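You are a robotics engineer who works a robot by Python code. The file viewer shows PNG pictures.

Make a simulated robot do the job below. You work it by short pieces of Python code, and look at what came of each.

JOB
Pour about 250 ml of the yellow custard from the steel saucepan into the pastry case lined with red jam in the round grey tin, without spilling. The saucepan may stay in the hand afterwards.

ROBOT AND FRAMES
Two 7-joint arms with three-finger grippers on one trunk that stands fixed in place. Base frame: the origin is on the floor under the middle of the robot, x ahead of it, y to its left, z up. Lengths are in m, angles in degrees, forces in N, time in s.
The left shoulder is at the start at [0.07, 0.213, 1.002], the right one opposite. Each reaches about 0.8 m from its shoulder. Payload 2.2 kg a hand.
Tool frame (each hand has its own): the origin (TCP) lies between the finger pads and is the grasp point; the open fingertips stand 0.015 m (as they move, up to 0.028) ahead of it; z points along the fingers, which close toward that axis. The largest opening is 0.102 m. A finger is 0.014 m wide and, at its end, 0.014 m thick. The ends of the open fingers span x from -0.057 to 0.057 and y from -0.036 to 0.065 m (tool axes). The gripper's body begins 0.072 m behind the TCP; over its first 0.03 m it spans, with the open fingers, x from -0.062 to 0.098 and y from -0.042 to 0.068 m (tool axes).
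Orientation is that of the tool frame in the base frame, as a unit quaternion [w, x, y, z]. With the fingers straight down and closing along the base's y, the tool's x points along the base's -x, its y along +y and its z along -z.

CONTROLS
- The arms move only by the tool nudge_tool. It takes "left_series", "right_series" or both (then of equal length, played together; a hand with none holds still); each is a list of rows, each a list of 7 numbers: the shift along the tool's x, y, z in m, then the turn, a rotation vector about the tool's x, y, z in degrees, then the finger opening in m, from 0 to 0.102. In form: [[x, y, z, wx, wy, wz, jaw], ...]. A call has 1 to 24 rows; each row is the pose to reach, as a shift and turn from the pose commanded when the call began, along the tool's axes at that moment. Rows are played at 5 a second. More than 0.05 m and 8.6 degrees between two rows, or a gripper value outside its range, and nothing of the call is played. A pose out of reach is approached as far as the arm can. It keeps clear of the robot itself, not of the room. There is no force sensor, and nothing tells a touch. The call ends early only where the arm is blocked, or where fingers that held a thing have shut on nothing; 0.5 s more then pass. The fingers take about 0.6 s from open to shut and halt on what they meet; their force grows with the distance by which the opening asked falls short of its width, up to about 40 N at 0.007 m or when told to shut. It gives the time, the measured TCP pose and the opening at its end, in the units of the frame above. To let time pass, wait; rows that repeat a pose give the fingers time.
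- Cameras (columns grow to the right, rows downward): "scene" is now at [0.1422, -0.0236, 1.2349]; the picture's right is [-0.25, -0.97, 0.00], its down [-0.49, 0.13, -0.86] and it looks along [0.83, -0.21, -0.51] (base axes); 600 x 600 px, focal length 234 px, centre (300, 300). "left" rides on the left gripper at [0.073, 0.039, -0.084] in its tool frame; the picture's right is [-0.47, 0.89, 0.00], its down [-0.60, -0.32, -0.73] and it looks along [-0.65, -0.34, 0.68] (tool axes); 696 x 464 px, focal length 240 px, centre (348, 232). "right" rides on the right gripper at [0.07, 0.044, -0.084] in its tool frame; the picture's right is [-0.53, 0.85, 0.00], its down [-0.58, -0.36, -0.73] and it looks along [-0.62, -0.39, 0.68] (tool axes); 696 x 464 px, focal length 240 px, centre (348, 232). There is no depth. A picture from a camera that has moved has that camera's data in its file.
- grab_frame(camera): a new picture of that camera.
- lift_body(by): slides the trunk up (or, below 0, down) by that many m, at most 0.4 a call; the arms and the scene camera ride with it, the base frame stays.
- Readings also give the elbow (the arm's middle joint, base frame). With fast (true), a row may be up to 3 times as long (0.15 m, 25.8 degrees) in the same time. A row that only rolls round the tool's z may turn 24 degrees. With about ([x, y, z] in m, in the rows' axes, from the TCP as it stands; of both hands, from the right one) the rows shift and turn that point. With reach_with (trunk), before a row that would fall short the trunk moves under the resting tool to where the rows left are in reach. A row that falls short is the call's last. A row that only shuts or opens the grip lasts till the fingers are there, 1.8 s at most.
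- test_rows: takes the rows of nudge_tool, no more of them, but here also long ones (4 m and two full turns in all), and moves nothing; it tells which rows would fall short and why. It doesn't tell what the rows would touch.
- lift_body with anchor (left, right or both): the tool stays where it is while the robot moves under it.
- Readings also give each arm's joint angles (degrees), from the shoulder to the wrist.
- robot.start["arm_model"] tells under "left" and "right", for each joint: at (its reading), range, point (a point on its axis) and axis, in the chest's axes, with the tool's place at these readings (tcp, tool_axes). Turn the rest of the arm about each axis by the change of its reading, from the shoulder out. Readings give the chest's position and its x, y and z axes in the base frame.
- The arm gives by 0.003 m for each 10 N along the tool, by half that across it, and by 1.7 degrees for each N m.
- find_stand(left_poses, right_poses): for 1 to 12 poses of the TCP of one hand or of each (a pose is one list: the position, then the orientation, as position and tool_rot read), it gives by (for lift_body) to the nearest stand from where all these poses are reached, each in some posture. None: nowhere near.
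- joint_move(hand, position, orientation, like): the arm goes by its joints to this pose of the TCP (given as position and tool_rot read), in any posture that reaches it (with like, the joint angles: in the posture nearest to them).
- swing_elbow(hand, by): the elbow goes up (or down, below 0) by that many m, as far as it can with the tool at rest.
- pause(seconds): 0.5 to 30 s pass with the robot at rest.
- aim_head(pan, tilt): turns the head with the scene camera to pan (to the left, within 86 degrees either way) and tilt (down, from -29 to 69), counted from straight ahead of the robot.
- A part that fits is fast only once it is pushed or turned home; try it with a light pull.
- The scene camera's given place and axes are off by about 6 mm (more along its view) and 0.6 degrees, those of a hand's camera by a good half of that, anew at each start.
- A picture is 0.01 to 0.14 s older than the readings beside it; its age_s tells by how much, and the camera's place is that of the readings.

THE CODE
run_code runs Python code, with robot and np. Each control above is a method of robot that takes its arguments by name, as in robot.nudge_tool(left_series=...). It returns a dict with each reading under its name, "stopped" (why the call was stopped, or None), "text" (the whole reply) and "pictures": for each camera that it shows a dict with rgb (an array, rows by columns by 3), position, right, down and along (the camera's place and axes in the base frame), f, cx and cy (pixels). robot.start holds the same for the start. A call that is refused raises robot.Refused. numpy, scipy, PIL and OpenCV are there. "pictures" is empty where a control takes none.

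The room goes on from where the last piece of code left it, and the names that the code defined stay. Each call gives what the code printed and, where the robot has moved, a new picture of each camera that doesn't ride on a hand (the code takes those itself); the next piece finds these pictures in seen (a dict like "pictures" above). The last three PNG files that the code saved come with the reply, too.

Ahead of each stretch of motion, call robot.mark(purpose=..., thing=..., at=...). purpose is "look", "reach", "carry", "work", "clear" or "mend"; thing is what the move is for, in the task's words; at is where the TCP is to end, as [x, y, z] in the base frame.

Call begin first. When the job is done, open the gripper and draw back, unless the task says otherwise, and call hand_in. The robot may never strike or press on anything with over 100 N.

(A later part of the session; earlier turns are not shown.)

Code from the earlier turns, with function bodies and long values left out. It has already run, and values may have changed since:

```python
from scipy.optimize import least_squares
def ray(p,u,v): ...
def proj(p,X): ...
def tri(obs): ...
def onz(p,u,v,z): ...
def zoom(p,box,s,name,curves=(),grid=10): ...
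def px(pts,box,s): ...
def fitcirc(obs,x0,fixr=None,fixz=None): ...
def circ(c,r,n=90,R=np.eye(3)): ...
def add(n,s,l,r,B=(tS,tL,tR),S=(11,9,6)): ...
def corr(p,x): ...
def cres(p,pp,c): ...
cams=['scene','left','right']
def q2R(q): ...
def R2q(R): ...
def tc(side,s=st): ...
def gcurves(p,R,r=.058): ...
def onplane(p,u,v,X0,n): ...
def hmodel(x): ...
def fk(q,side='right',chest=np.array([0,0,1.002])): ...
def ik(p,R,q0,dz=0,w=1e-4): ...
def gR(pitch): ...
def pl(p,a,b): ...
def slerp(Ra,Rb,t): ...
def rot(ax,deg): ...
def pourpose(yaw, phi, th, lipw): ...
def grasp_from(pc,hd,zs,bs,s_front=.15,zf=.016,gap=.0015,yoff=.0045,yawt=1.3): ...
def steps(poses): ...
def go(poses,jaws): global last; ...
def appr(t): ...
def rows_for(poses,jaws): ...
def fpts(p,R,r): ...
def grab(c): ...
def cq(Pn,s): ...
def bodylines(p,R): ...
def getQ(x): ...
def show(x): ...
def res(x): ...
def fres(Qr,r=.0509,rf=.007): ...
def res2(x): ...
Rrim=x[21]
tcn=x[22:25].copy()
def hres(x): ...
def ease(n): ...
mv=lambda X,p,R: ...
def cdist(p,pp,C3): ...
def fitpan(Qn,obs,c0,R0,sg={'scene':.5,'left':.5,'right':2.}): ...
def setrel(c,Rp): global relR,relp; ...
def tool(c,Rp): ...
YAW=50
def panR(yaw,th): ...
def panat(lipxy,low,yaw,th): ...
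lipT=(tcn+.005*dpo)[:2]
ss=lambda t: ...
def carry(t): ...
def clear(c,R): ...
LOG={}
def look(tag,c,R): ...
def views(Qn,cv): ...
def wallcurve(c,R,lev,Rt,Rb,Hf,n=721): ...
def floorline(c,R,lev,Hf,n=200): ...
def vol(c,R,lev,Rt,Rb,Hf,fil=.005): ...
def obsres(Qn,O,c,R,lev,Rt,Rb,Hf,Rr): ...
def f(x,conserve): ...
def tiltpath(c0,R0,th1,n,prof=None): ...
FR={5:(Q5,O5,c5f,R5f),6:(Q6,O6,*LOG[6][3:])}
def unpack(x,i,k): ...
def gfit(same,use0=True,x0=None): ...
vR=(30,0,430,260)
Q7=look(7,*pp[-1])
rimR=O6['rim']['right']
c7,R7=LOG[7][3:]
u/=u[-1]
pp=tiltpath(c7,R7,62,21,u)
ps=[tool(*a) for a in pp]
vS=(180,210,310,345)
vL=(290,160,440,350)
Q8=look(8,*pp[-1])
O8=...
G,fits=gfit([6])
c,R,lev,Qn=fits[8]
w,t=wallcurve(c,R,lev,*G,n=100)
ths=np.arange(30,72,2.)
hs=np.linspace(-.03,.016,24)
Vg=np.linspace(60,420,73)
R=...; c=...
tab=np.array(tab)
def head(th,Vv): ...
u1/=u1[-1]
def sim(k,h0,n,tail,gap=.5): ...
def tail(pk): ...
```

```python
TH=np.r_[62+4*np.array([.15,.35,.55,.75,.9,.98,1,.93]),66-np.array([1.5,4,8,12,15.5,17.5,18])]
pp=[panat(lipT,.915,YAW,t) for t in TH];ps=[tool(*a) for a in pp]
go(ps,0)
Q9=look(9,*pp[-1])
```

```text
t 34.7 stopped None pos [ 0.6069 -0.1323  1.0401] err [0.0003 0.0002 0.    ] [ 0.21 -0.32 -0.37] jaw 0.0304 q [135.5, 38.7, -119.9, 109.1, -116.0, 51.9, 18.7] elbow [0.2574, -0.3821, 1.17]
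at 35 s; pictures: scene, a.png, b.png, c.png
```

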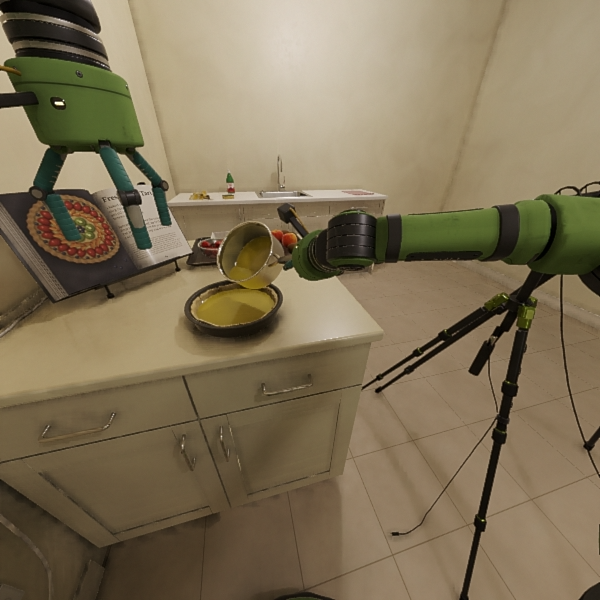

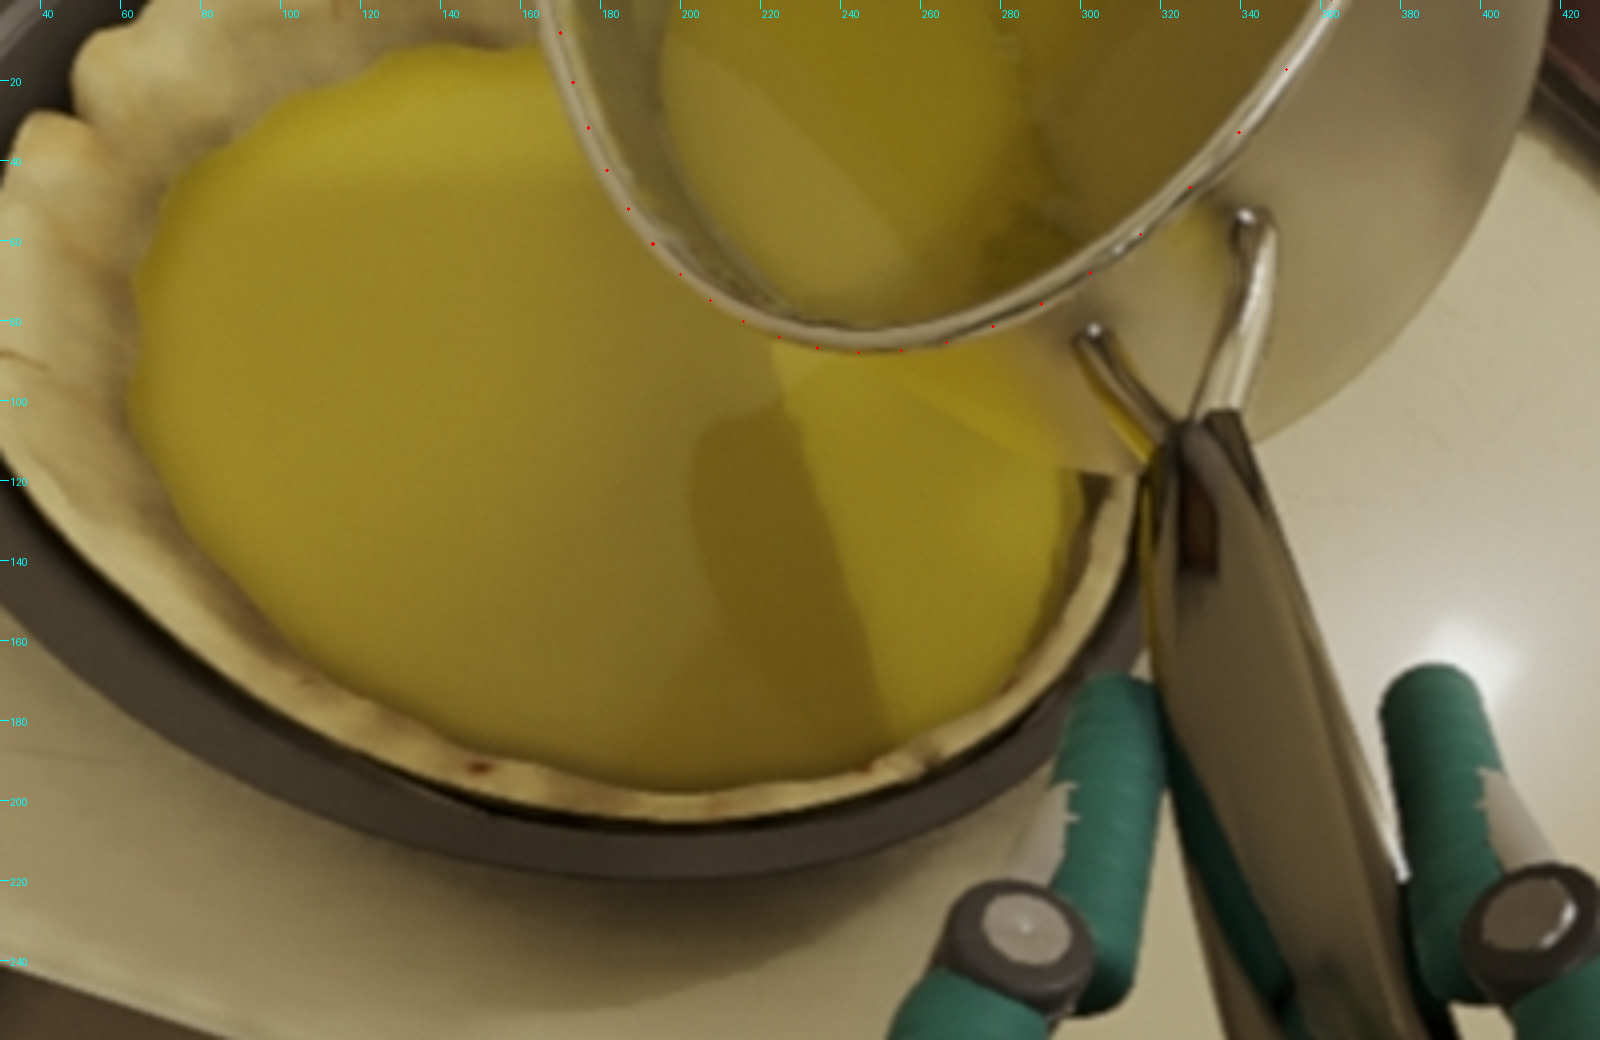

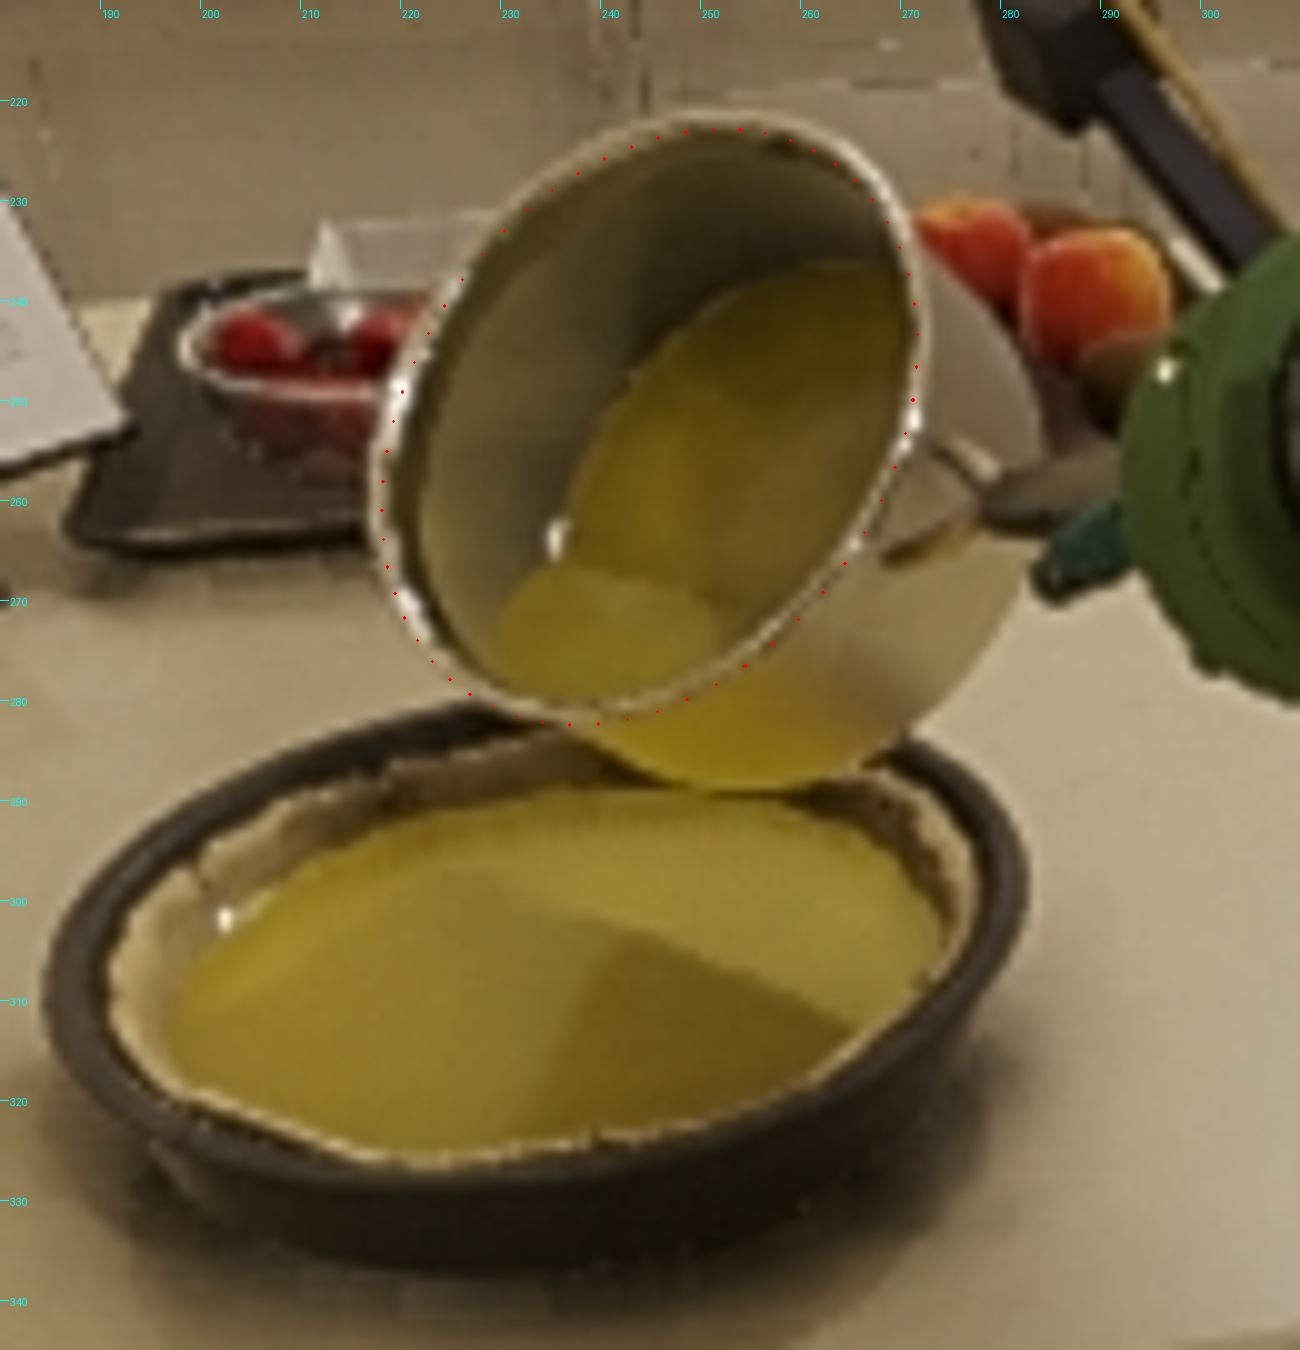

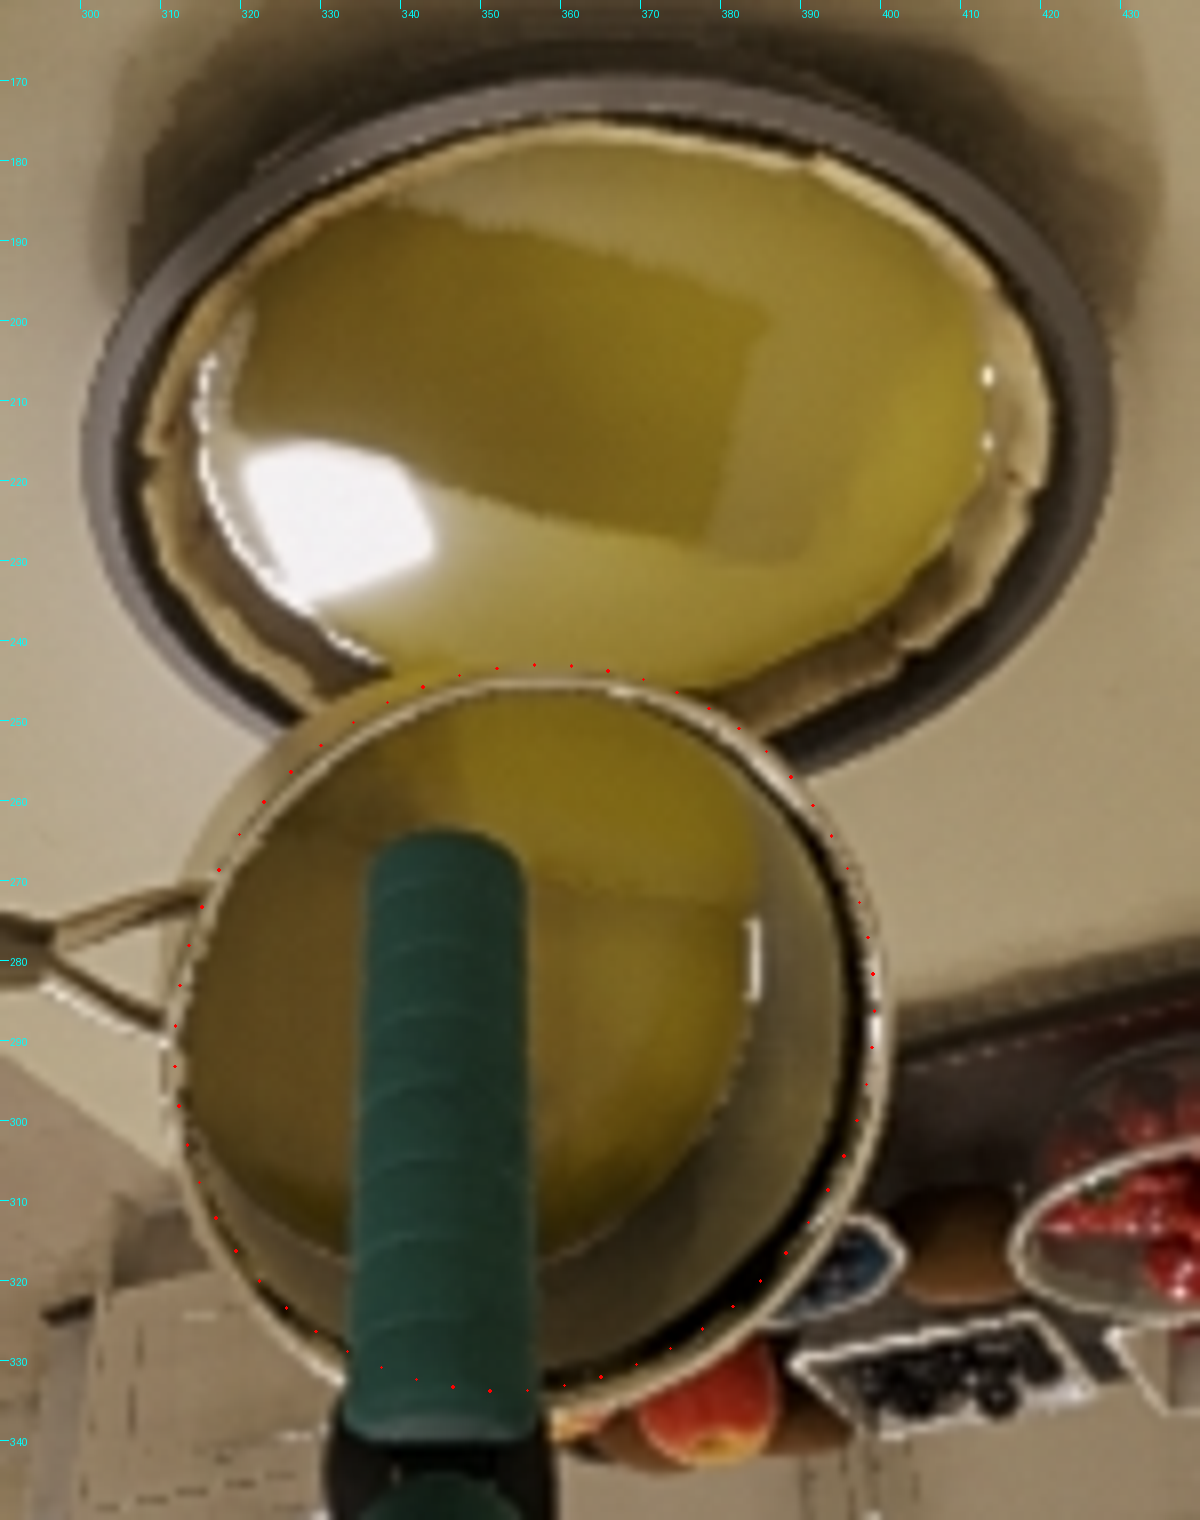

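```python
O9={'rim':{'scene':px([(380,500),(398,392),(450,280),(520,190),(610,137),(720,116),(800,133),(865,175),(905,245),(921,330),(913,418),(855,545),(770,635),(680,692),(590,714),(500,705),(410,608)],vS,10),
'left':px([(540,682),(620,690),(700,718),(765,770),(830,850),(868,945),(877,1030),(858,1145),(805,1245),(720,1335),(600,1397),(320,1368),(245,1290),(192,1180),(173,1060),(195,935),(260,820),(350,742),(450,697)],vL,8),'right':rimR},
'wall':{'scene':px([(492,650),(500,612),(525,582)],vS,10),'left':px([(745,790),(758,840),(757,880)],vL,8),'right':px([(665,20),(662,80),(675,150),(710,220),(760,280)],vR,4)},
'floor':{'scene':px([(600,567),(650,579),(690,591)],vS,10),'left':px([(560,880),(630,893),(700,903)],vL,8)},
'edge':{'scene':px([(557,537),(580,455),(635,372),(700,310)],vS,10),'left':px([(754,930),(753,985),(737,1060),(705,1130),(650,1197),(560,1255),(330,1252),(270,1217)],vL,8)}}
FR[9]=(Q9,O9,*LOG[9][3:])
G,fits=gfit([6])
c,R,lev,Qn=fits[9]
w,t=wallcurve(c,R,lev,*G,n=100);views(Qn,[circ(c,Rrim,60,R),w[t<1],floorline(c,R,lev,G[2],30)])
# cross-check with the level in the case
t7={'scene':px([(192,1010),(215,925),(290,848),(400,795),(480,770),(640,758),(780,775),(870,825),(918,900)],(180,215),10),'left':px([(225,350),(215,430),(250,545),(320,618),(420,660),(740,658),(830,620),(920,535),(970,430),(960,320),(920,250)],vL,8)}
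t9={'scene':px([(168,1020),(200,945),(290,868),(400,822),(490,797),(640,789),(780,796),(880,845),(940,920)],vS,10),'left':px([(210,350),(198,420),(235,545),(310,618),(380,662),(740,683),(850,632),(940,545),(988,430),(978,320),(925,248)],vL,8)}
f7=fitcirc([(Q7[k],t7[k]) for k in t7],[.71,.01,.885,.09]);f9=fitcirc([(Q9[k],t9[k]) for k in t9],[.71,.01,.885,.09]);print(f7,f9)
print('added since frame 7',np.pi*f7[0][3]*f9[0][3]*(f9[0][2]-f7[0][2])*1e6)
```

```text
geom [0.0805 0.0814 0.0711 0.0837 0.899 ] rms 0.78 V0 363
5 tilt 27.92 head mm -11.5 V 383 [ 0.0012 -0.0007 -0.0008]
6 tilt 34.7 head mm -2.9 V 383 [ 0.0009 -0.0008  0.0022]
7 tilt 49.85 head mm 7.9 V 302 [ 0.0016 -0.0012  0.004 ]
8 tilt 61.88 head mm 5.5 V 157 [ 0.0011 -0.0011  0.0035]
9 tilt 47.91 head mm -10.4 V 128 [ 0.002  -0.0011  0.0033]
(array([0.7108, 0.0158, 0.8856, 0.098 ]), np.float64(0.0017487947929864254)) (array([0.7099, 0.0162, 0.8923, 0.1018]), np.float64(0.0013646484921216858))
added since frame 7 212.34904172359902
at 35 s; pictures: a.png, b.png, c.png
```

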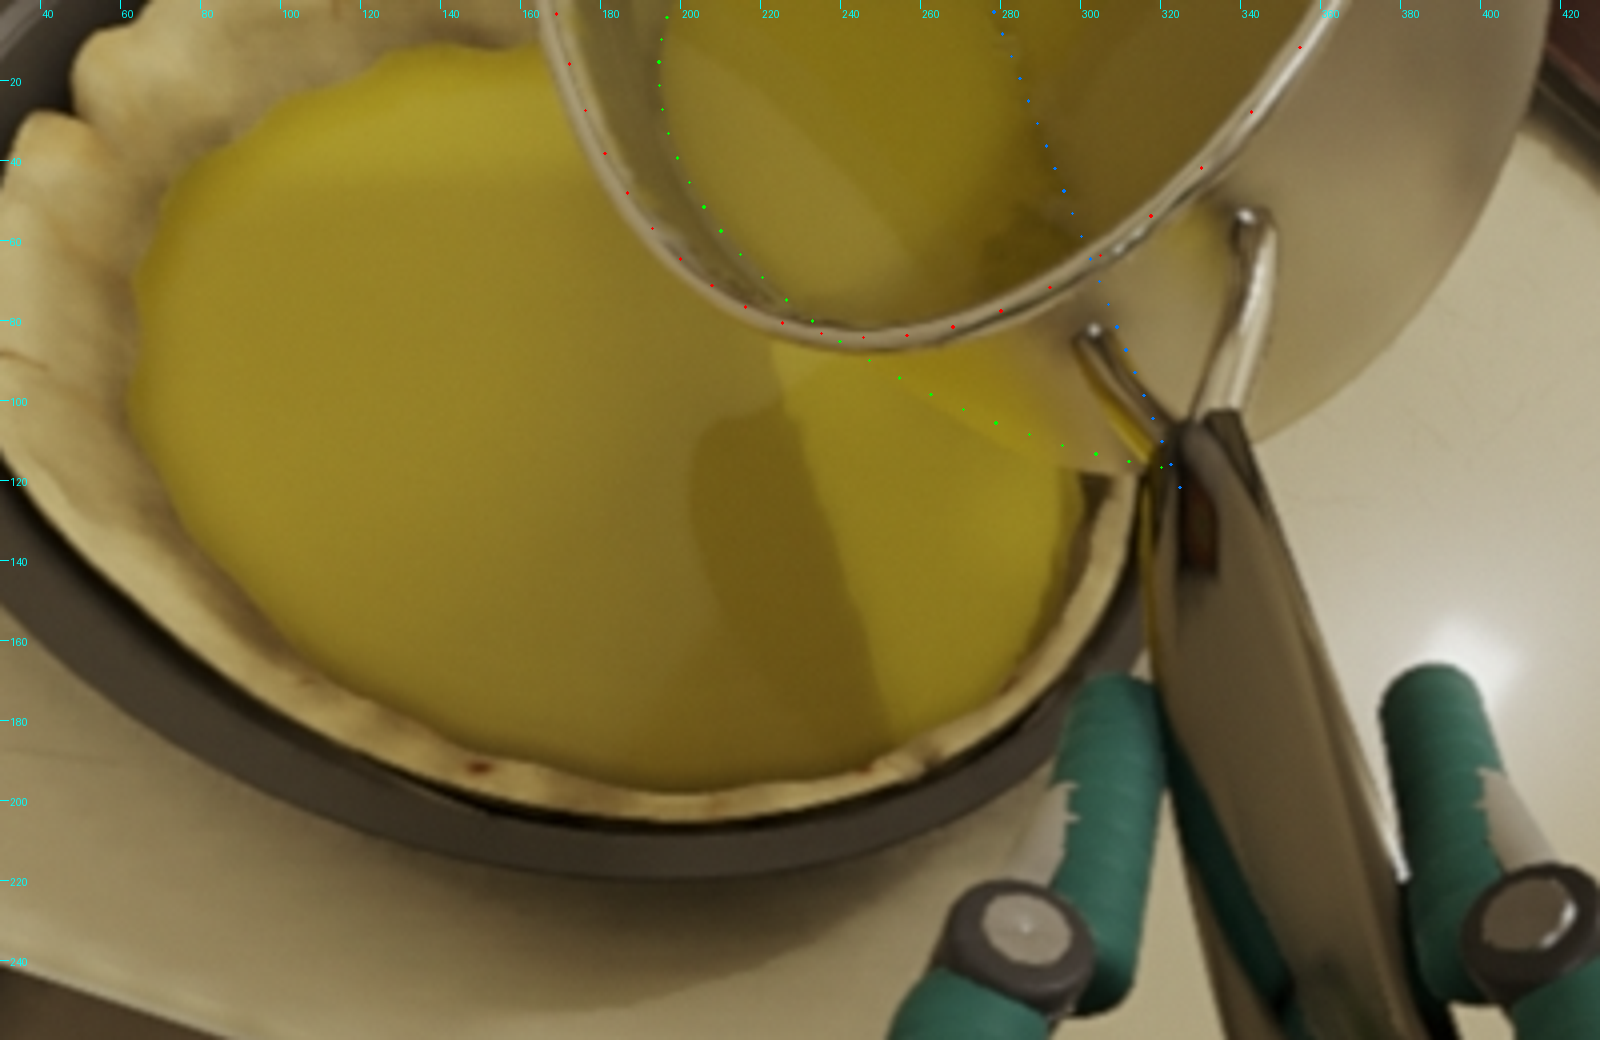

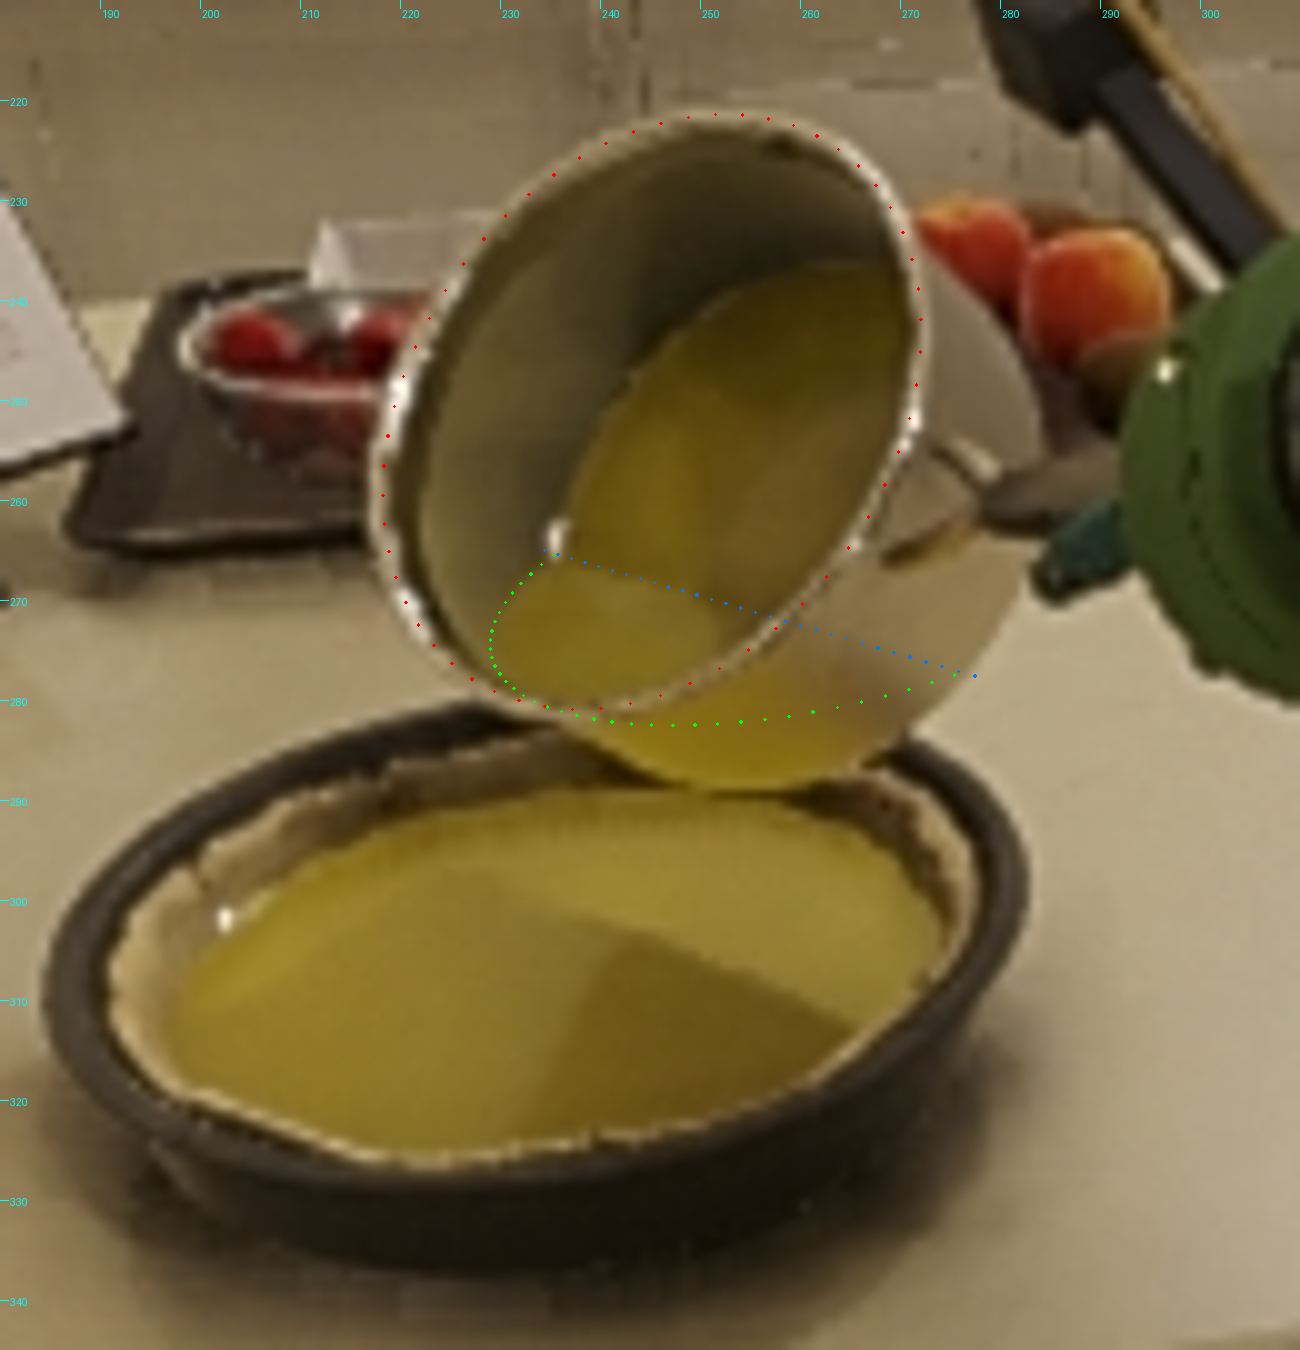

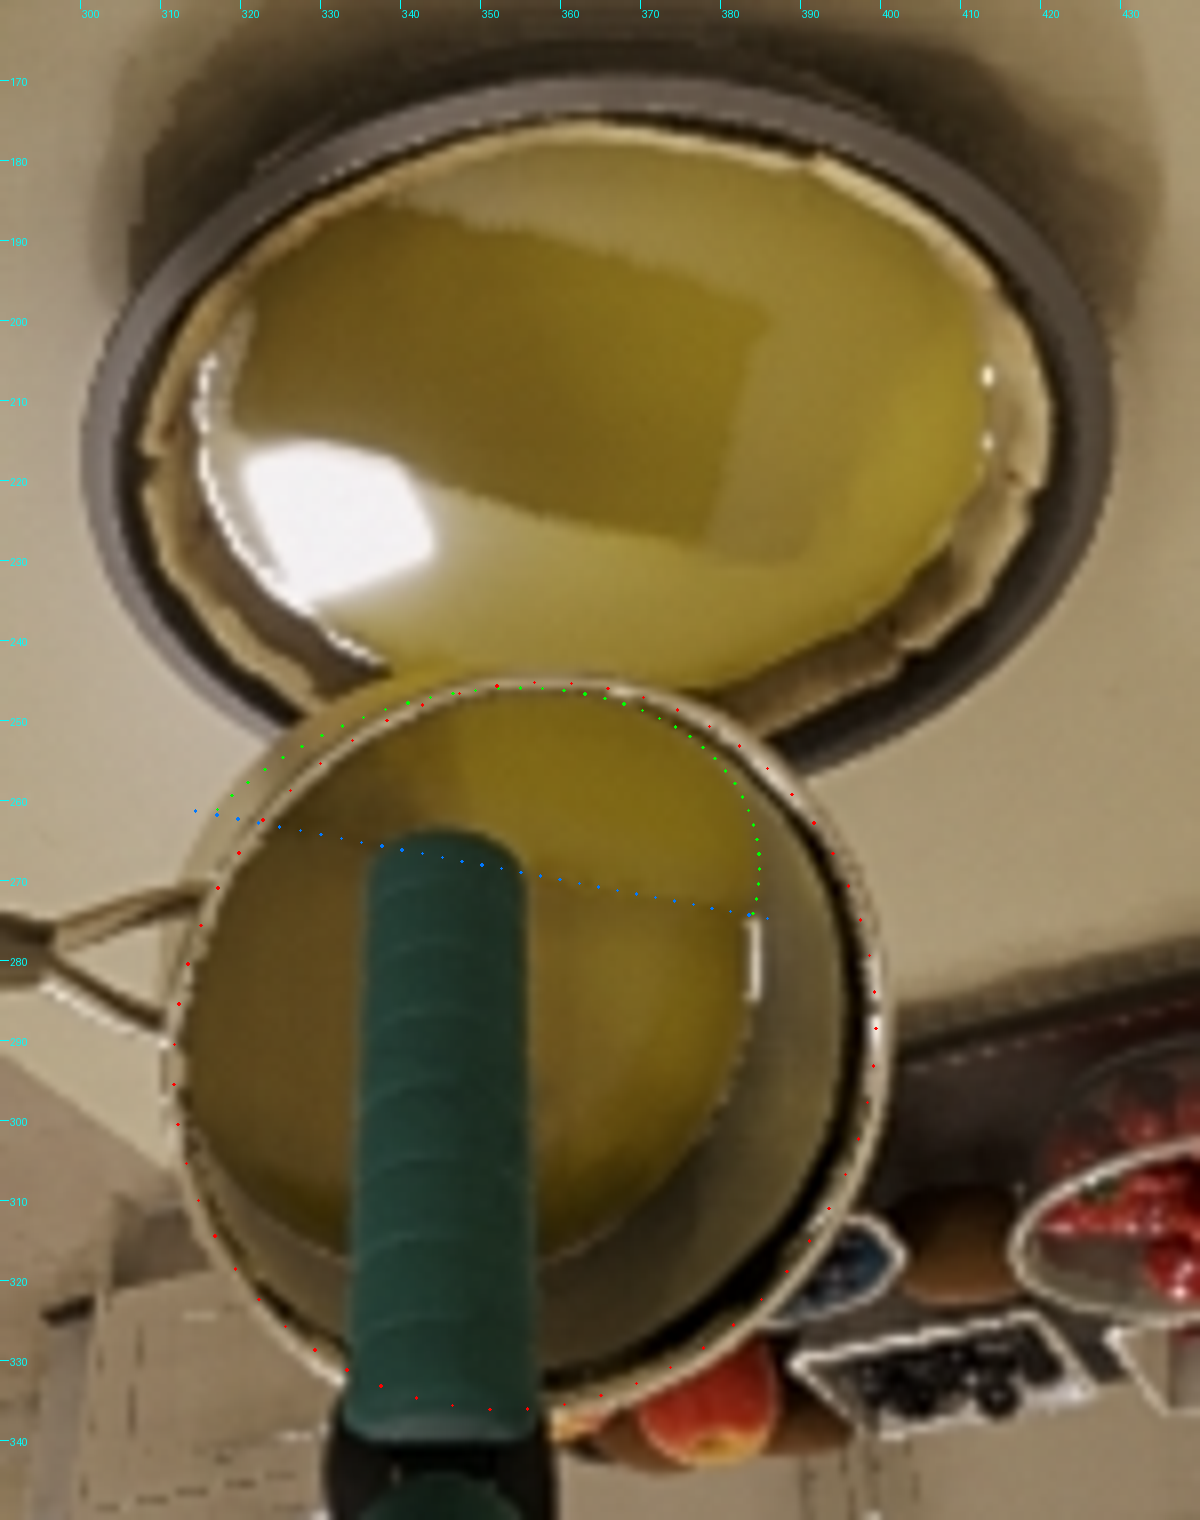

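```python
c9,R9=LOG[9][3:];cE=np.array([.745,-.205])
def away(t):
    th=48*(1-ss(t/.75));low=.915+.045*ss(t/.55);v=ss(t);c,R=panat(lipT,low,YAW-30*v,th);c[:2]=c9[:2]+(cE-c9[:2])*v;return c,R
pp=[away(t) for t in np.linspace(0,1,17)[1:]];ps=[tool(*a) for a in pp]
cl=[clear(*a) for a in pp];print(np.round(cl,3),steps(ps));tx=robot.test_rows(right_series=rows_for(ps,0))['text'];print(tx)
assert min(cl)>.02 and 'every row' in tx
robot.mark(purpose='clear',thing='steel saucepan',at=ps[-1][0].tolist())
go(ps,0)
Pe={k:grab(k) for k in cams};Qe=cq(Pe,last)
zoom(Qe['scene'],(160,200,400,370),6,'a.png',[circ(tcn,.1273),circ(pp[-1][0],Rrim,60,pp[-1][1])],0)
zoom(Qe['left'],(200,120,480,350),5,'b.png',[],0)
zoom(Qe['right'],(0,0,696,464),2,'c.png',[],0)
```

```text
[0.024 0.029 0.033 0.036 0.04  0.044 0.046 0.048 0.047 0.046 0.046 0.046 0.046 0.046 0.047 0.047] (np.float64(0.011835707183920258), np.float64(6.532512463515482))
every row is in reach
t 38.5 stopped None pos [ 0.5724 -0.2453  1.0572] err [ 0.0005 -0.0015 -0.0005] [0.21 0.33 0.15] jaw 0.0304 q [139.2, 55.2, -115.7, 99.5, -80.9, 60.8, 28.9] elbow [0.2068, -0.4444, 1.1379]
at 39 s; pictures: scene, a.png, b.png, c.png
```

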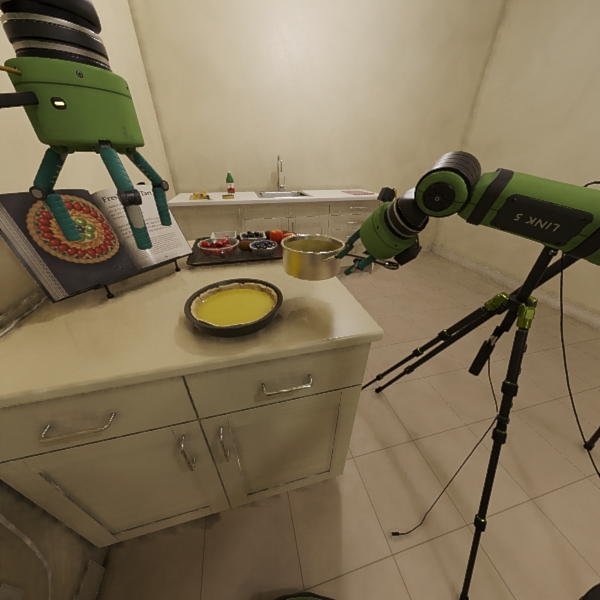

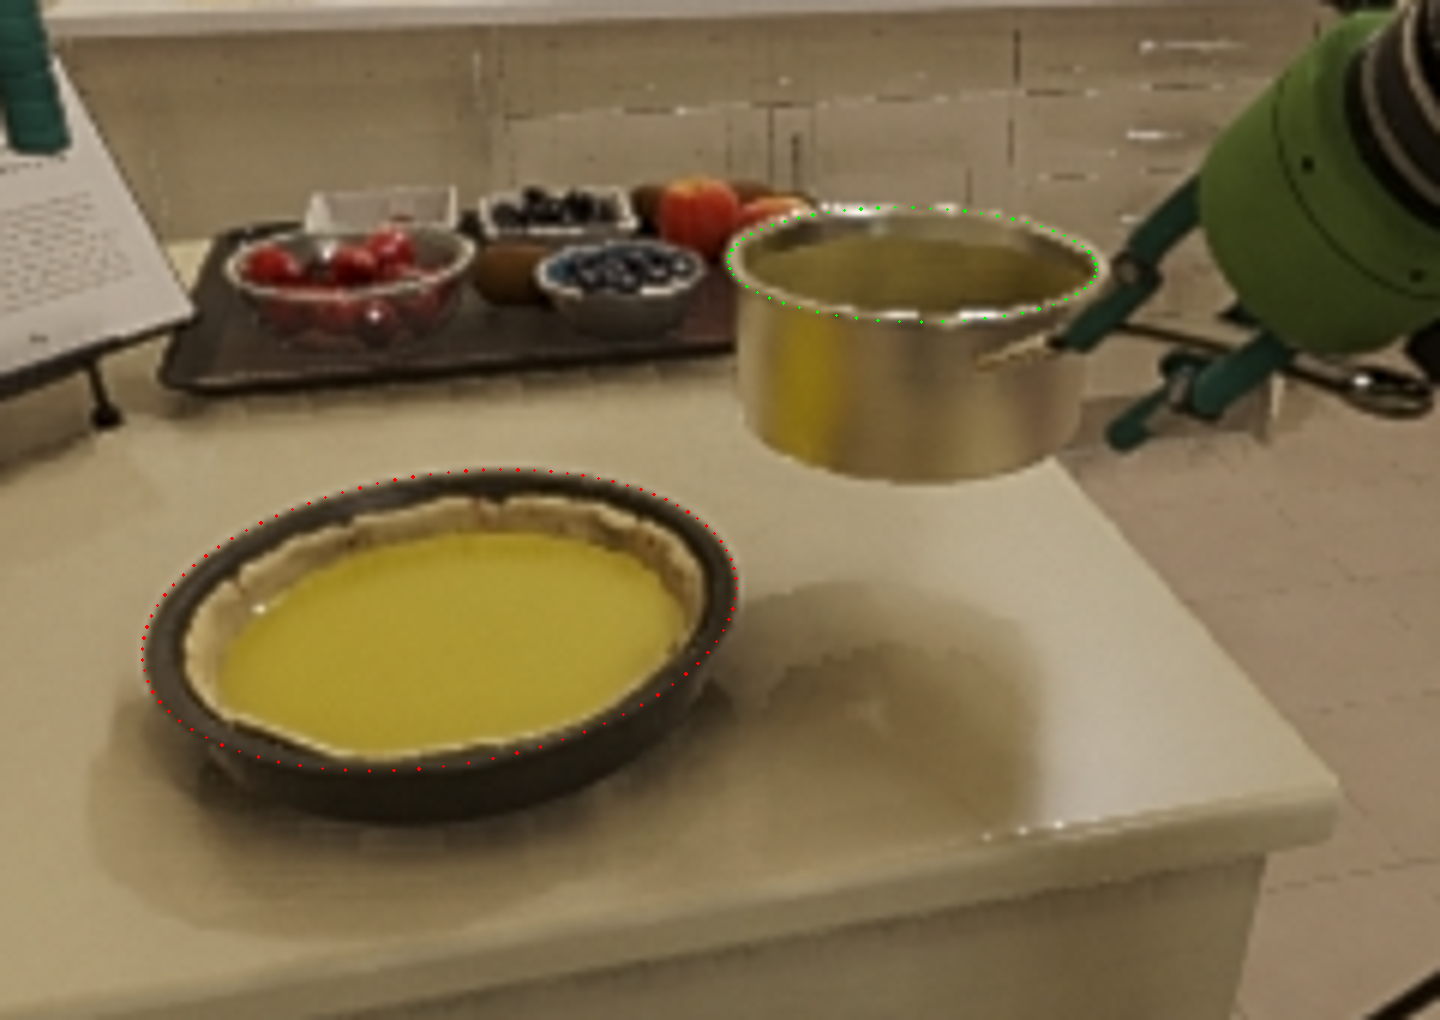

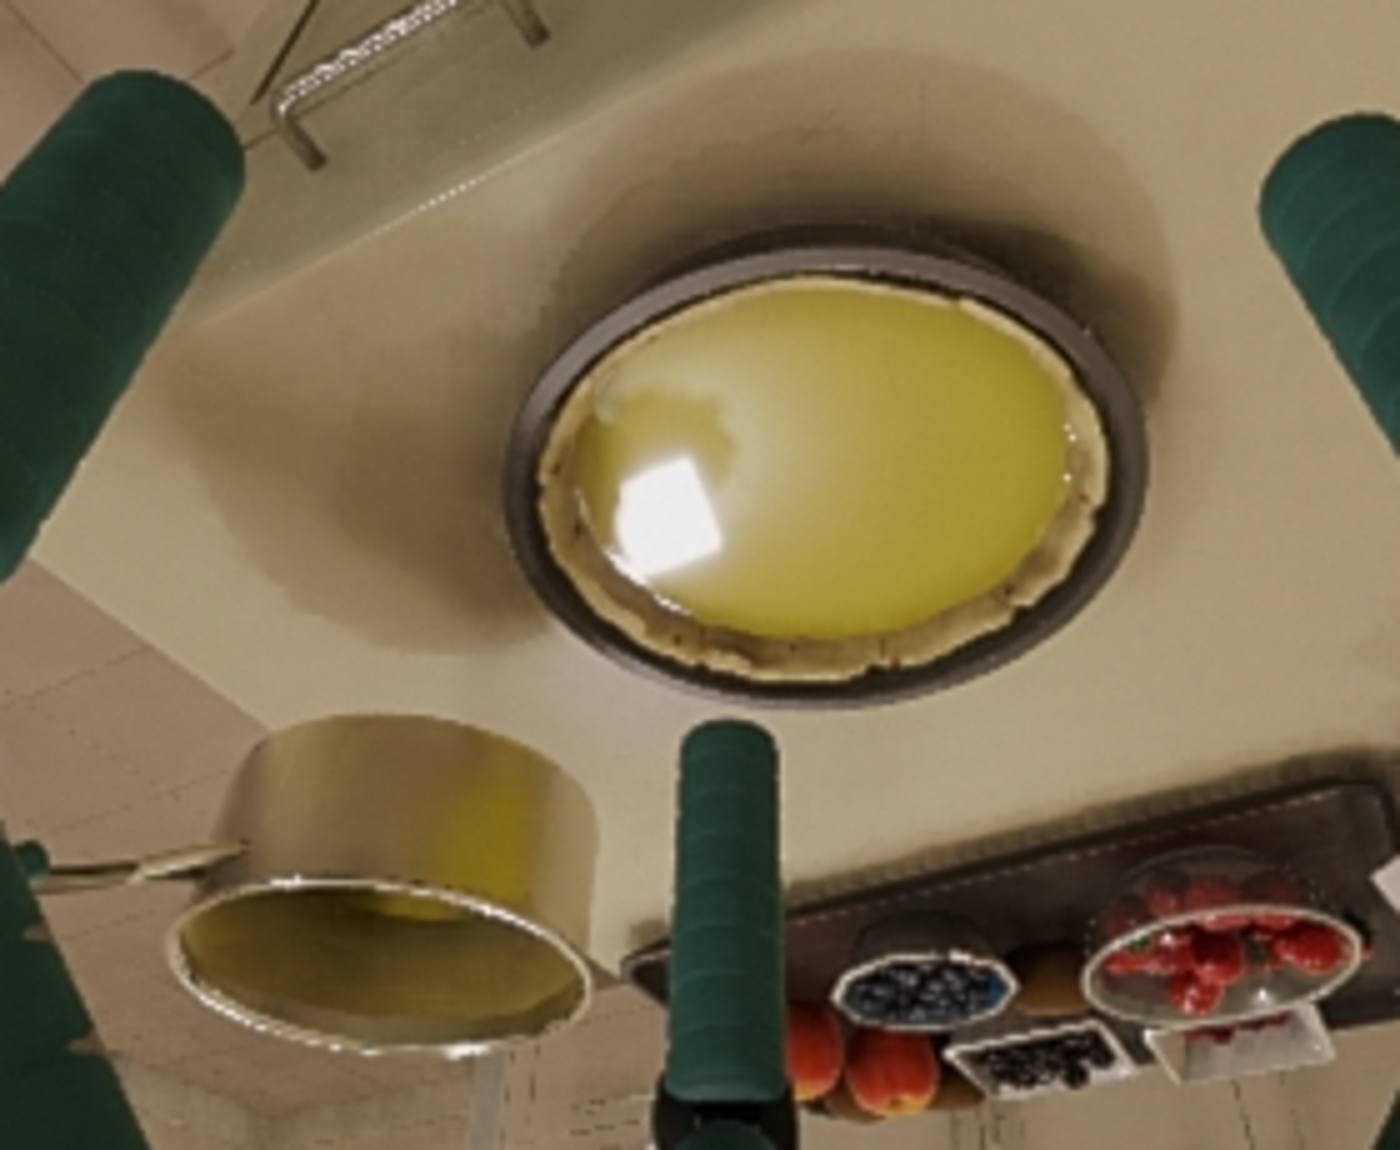

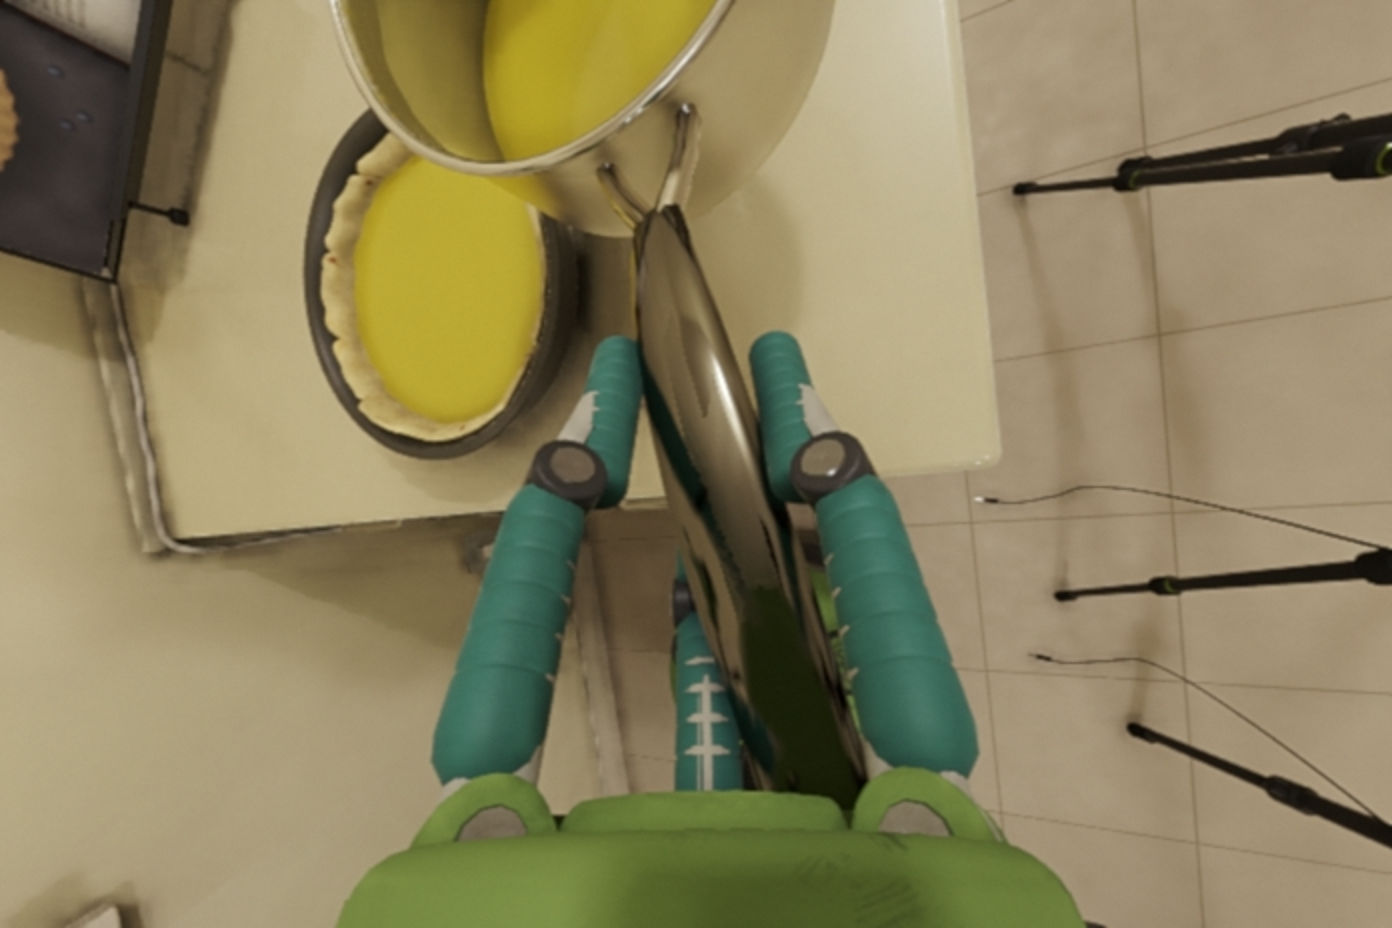

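Request:
hand_in()

```text
Handed in.
```

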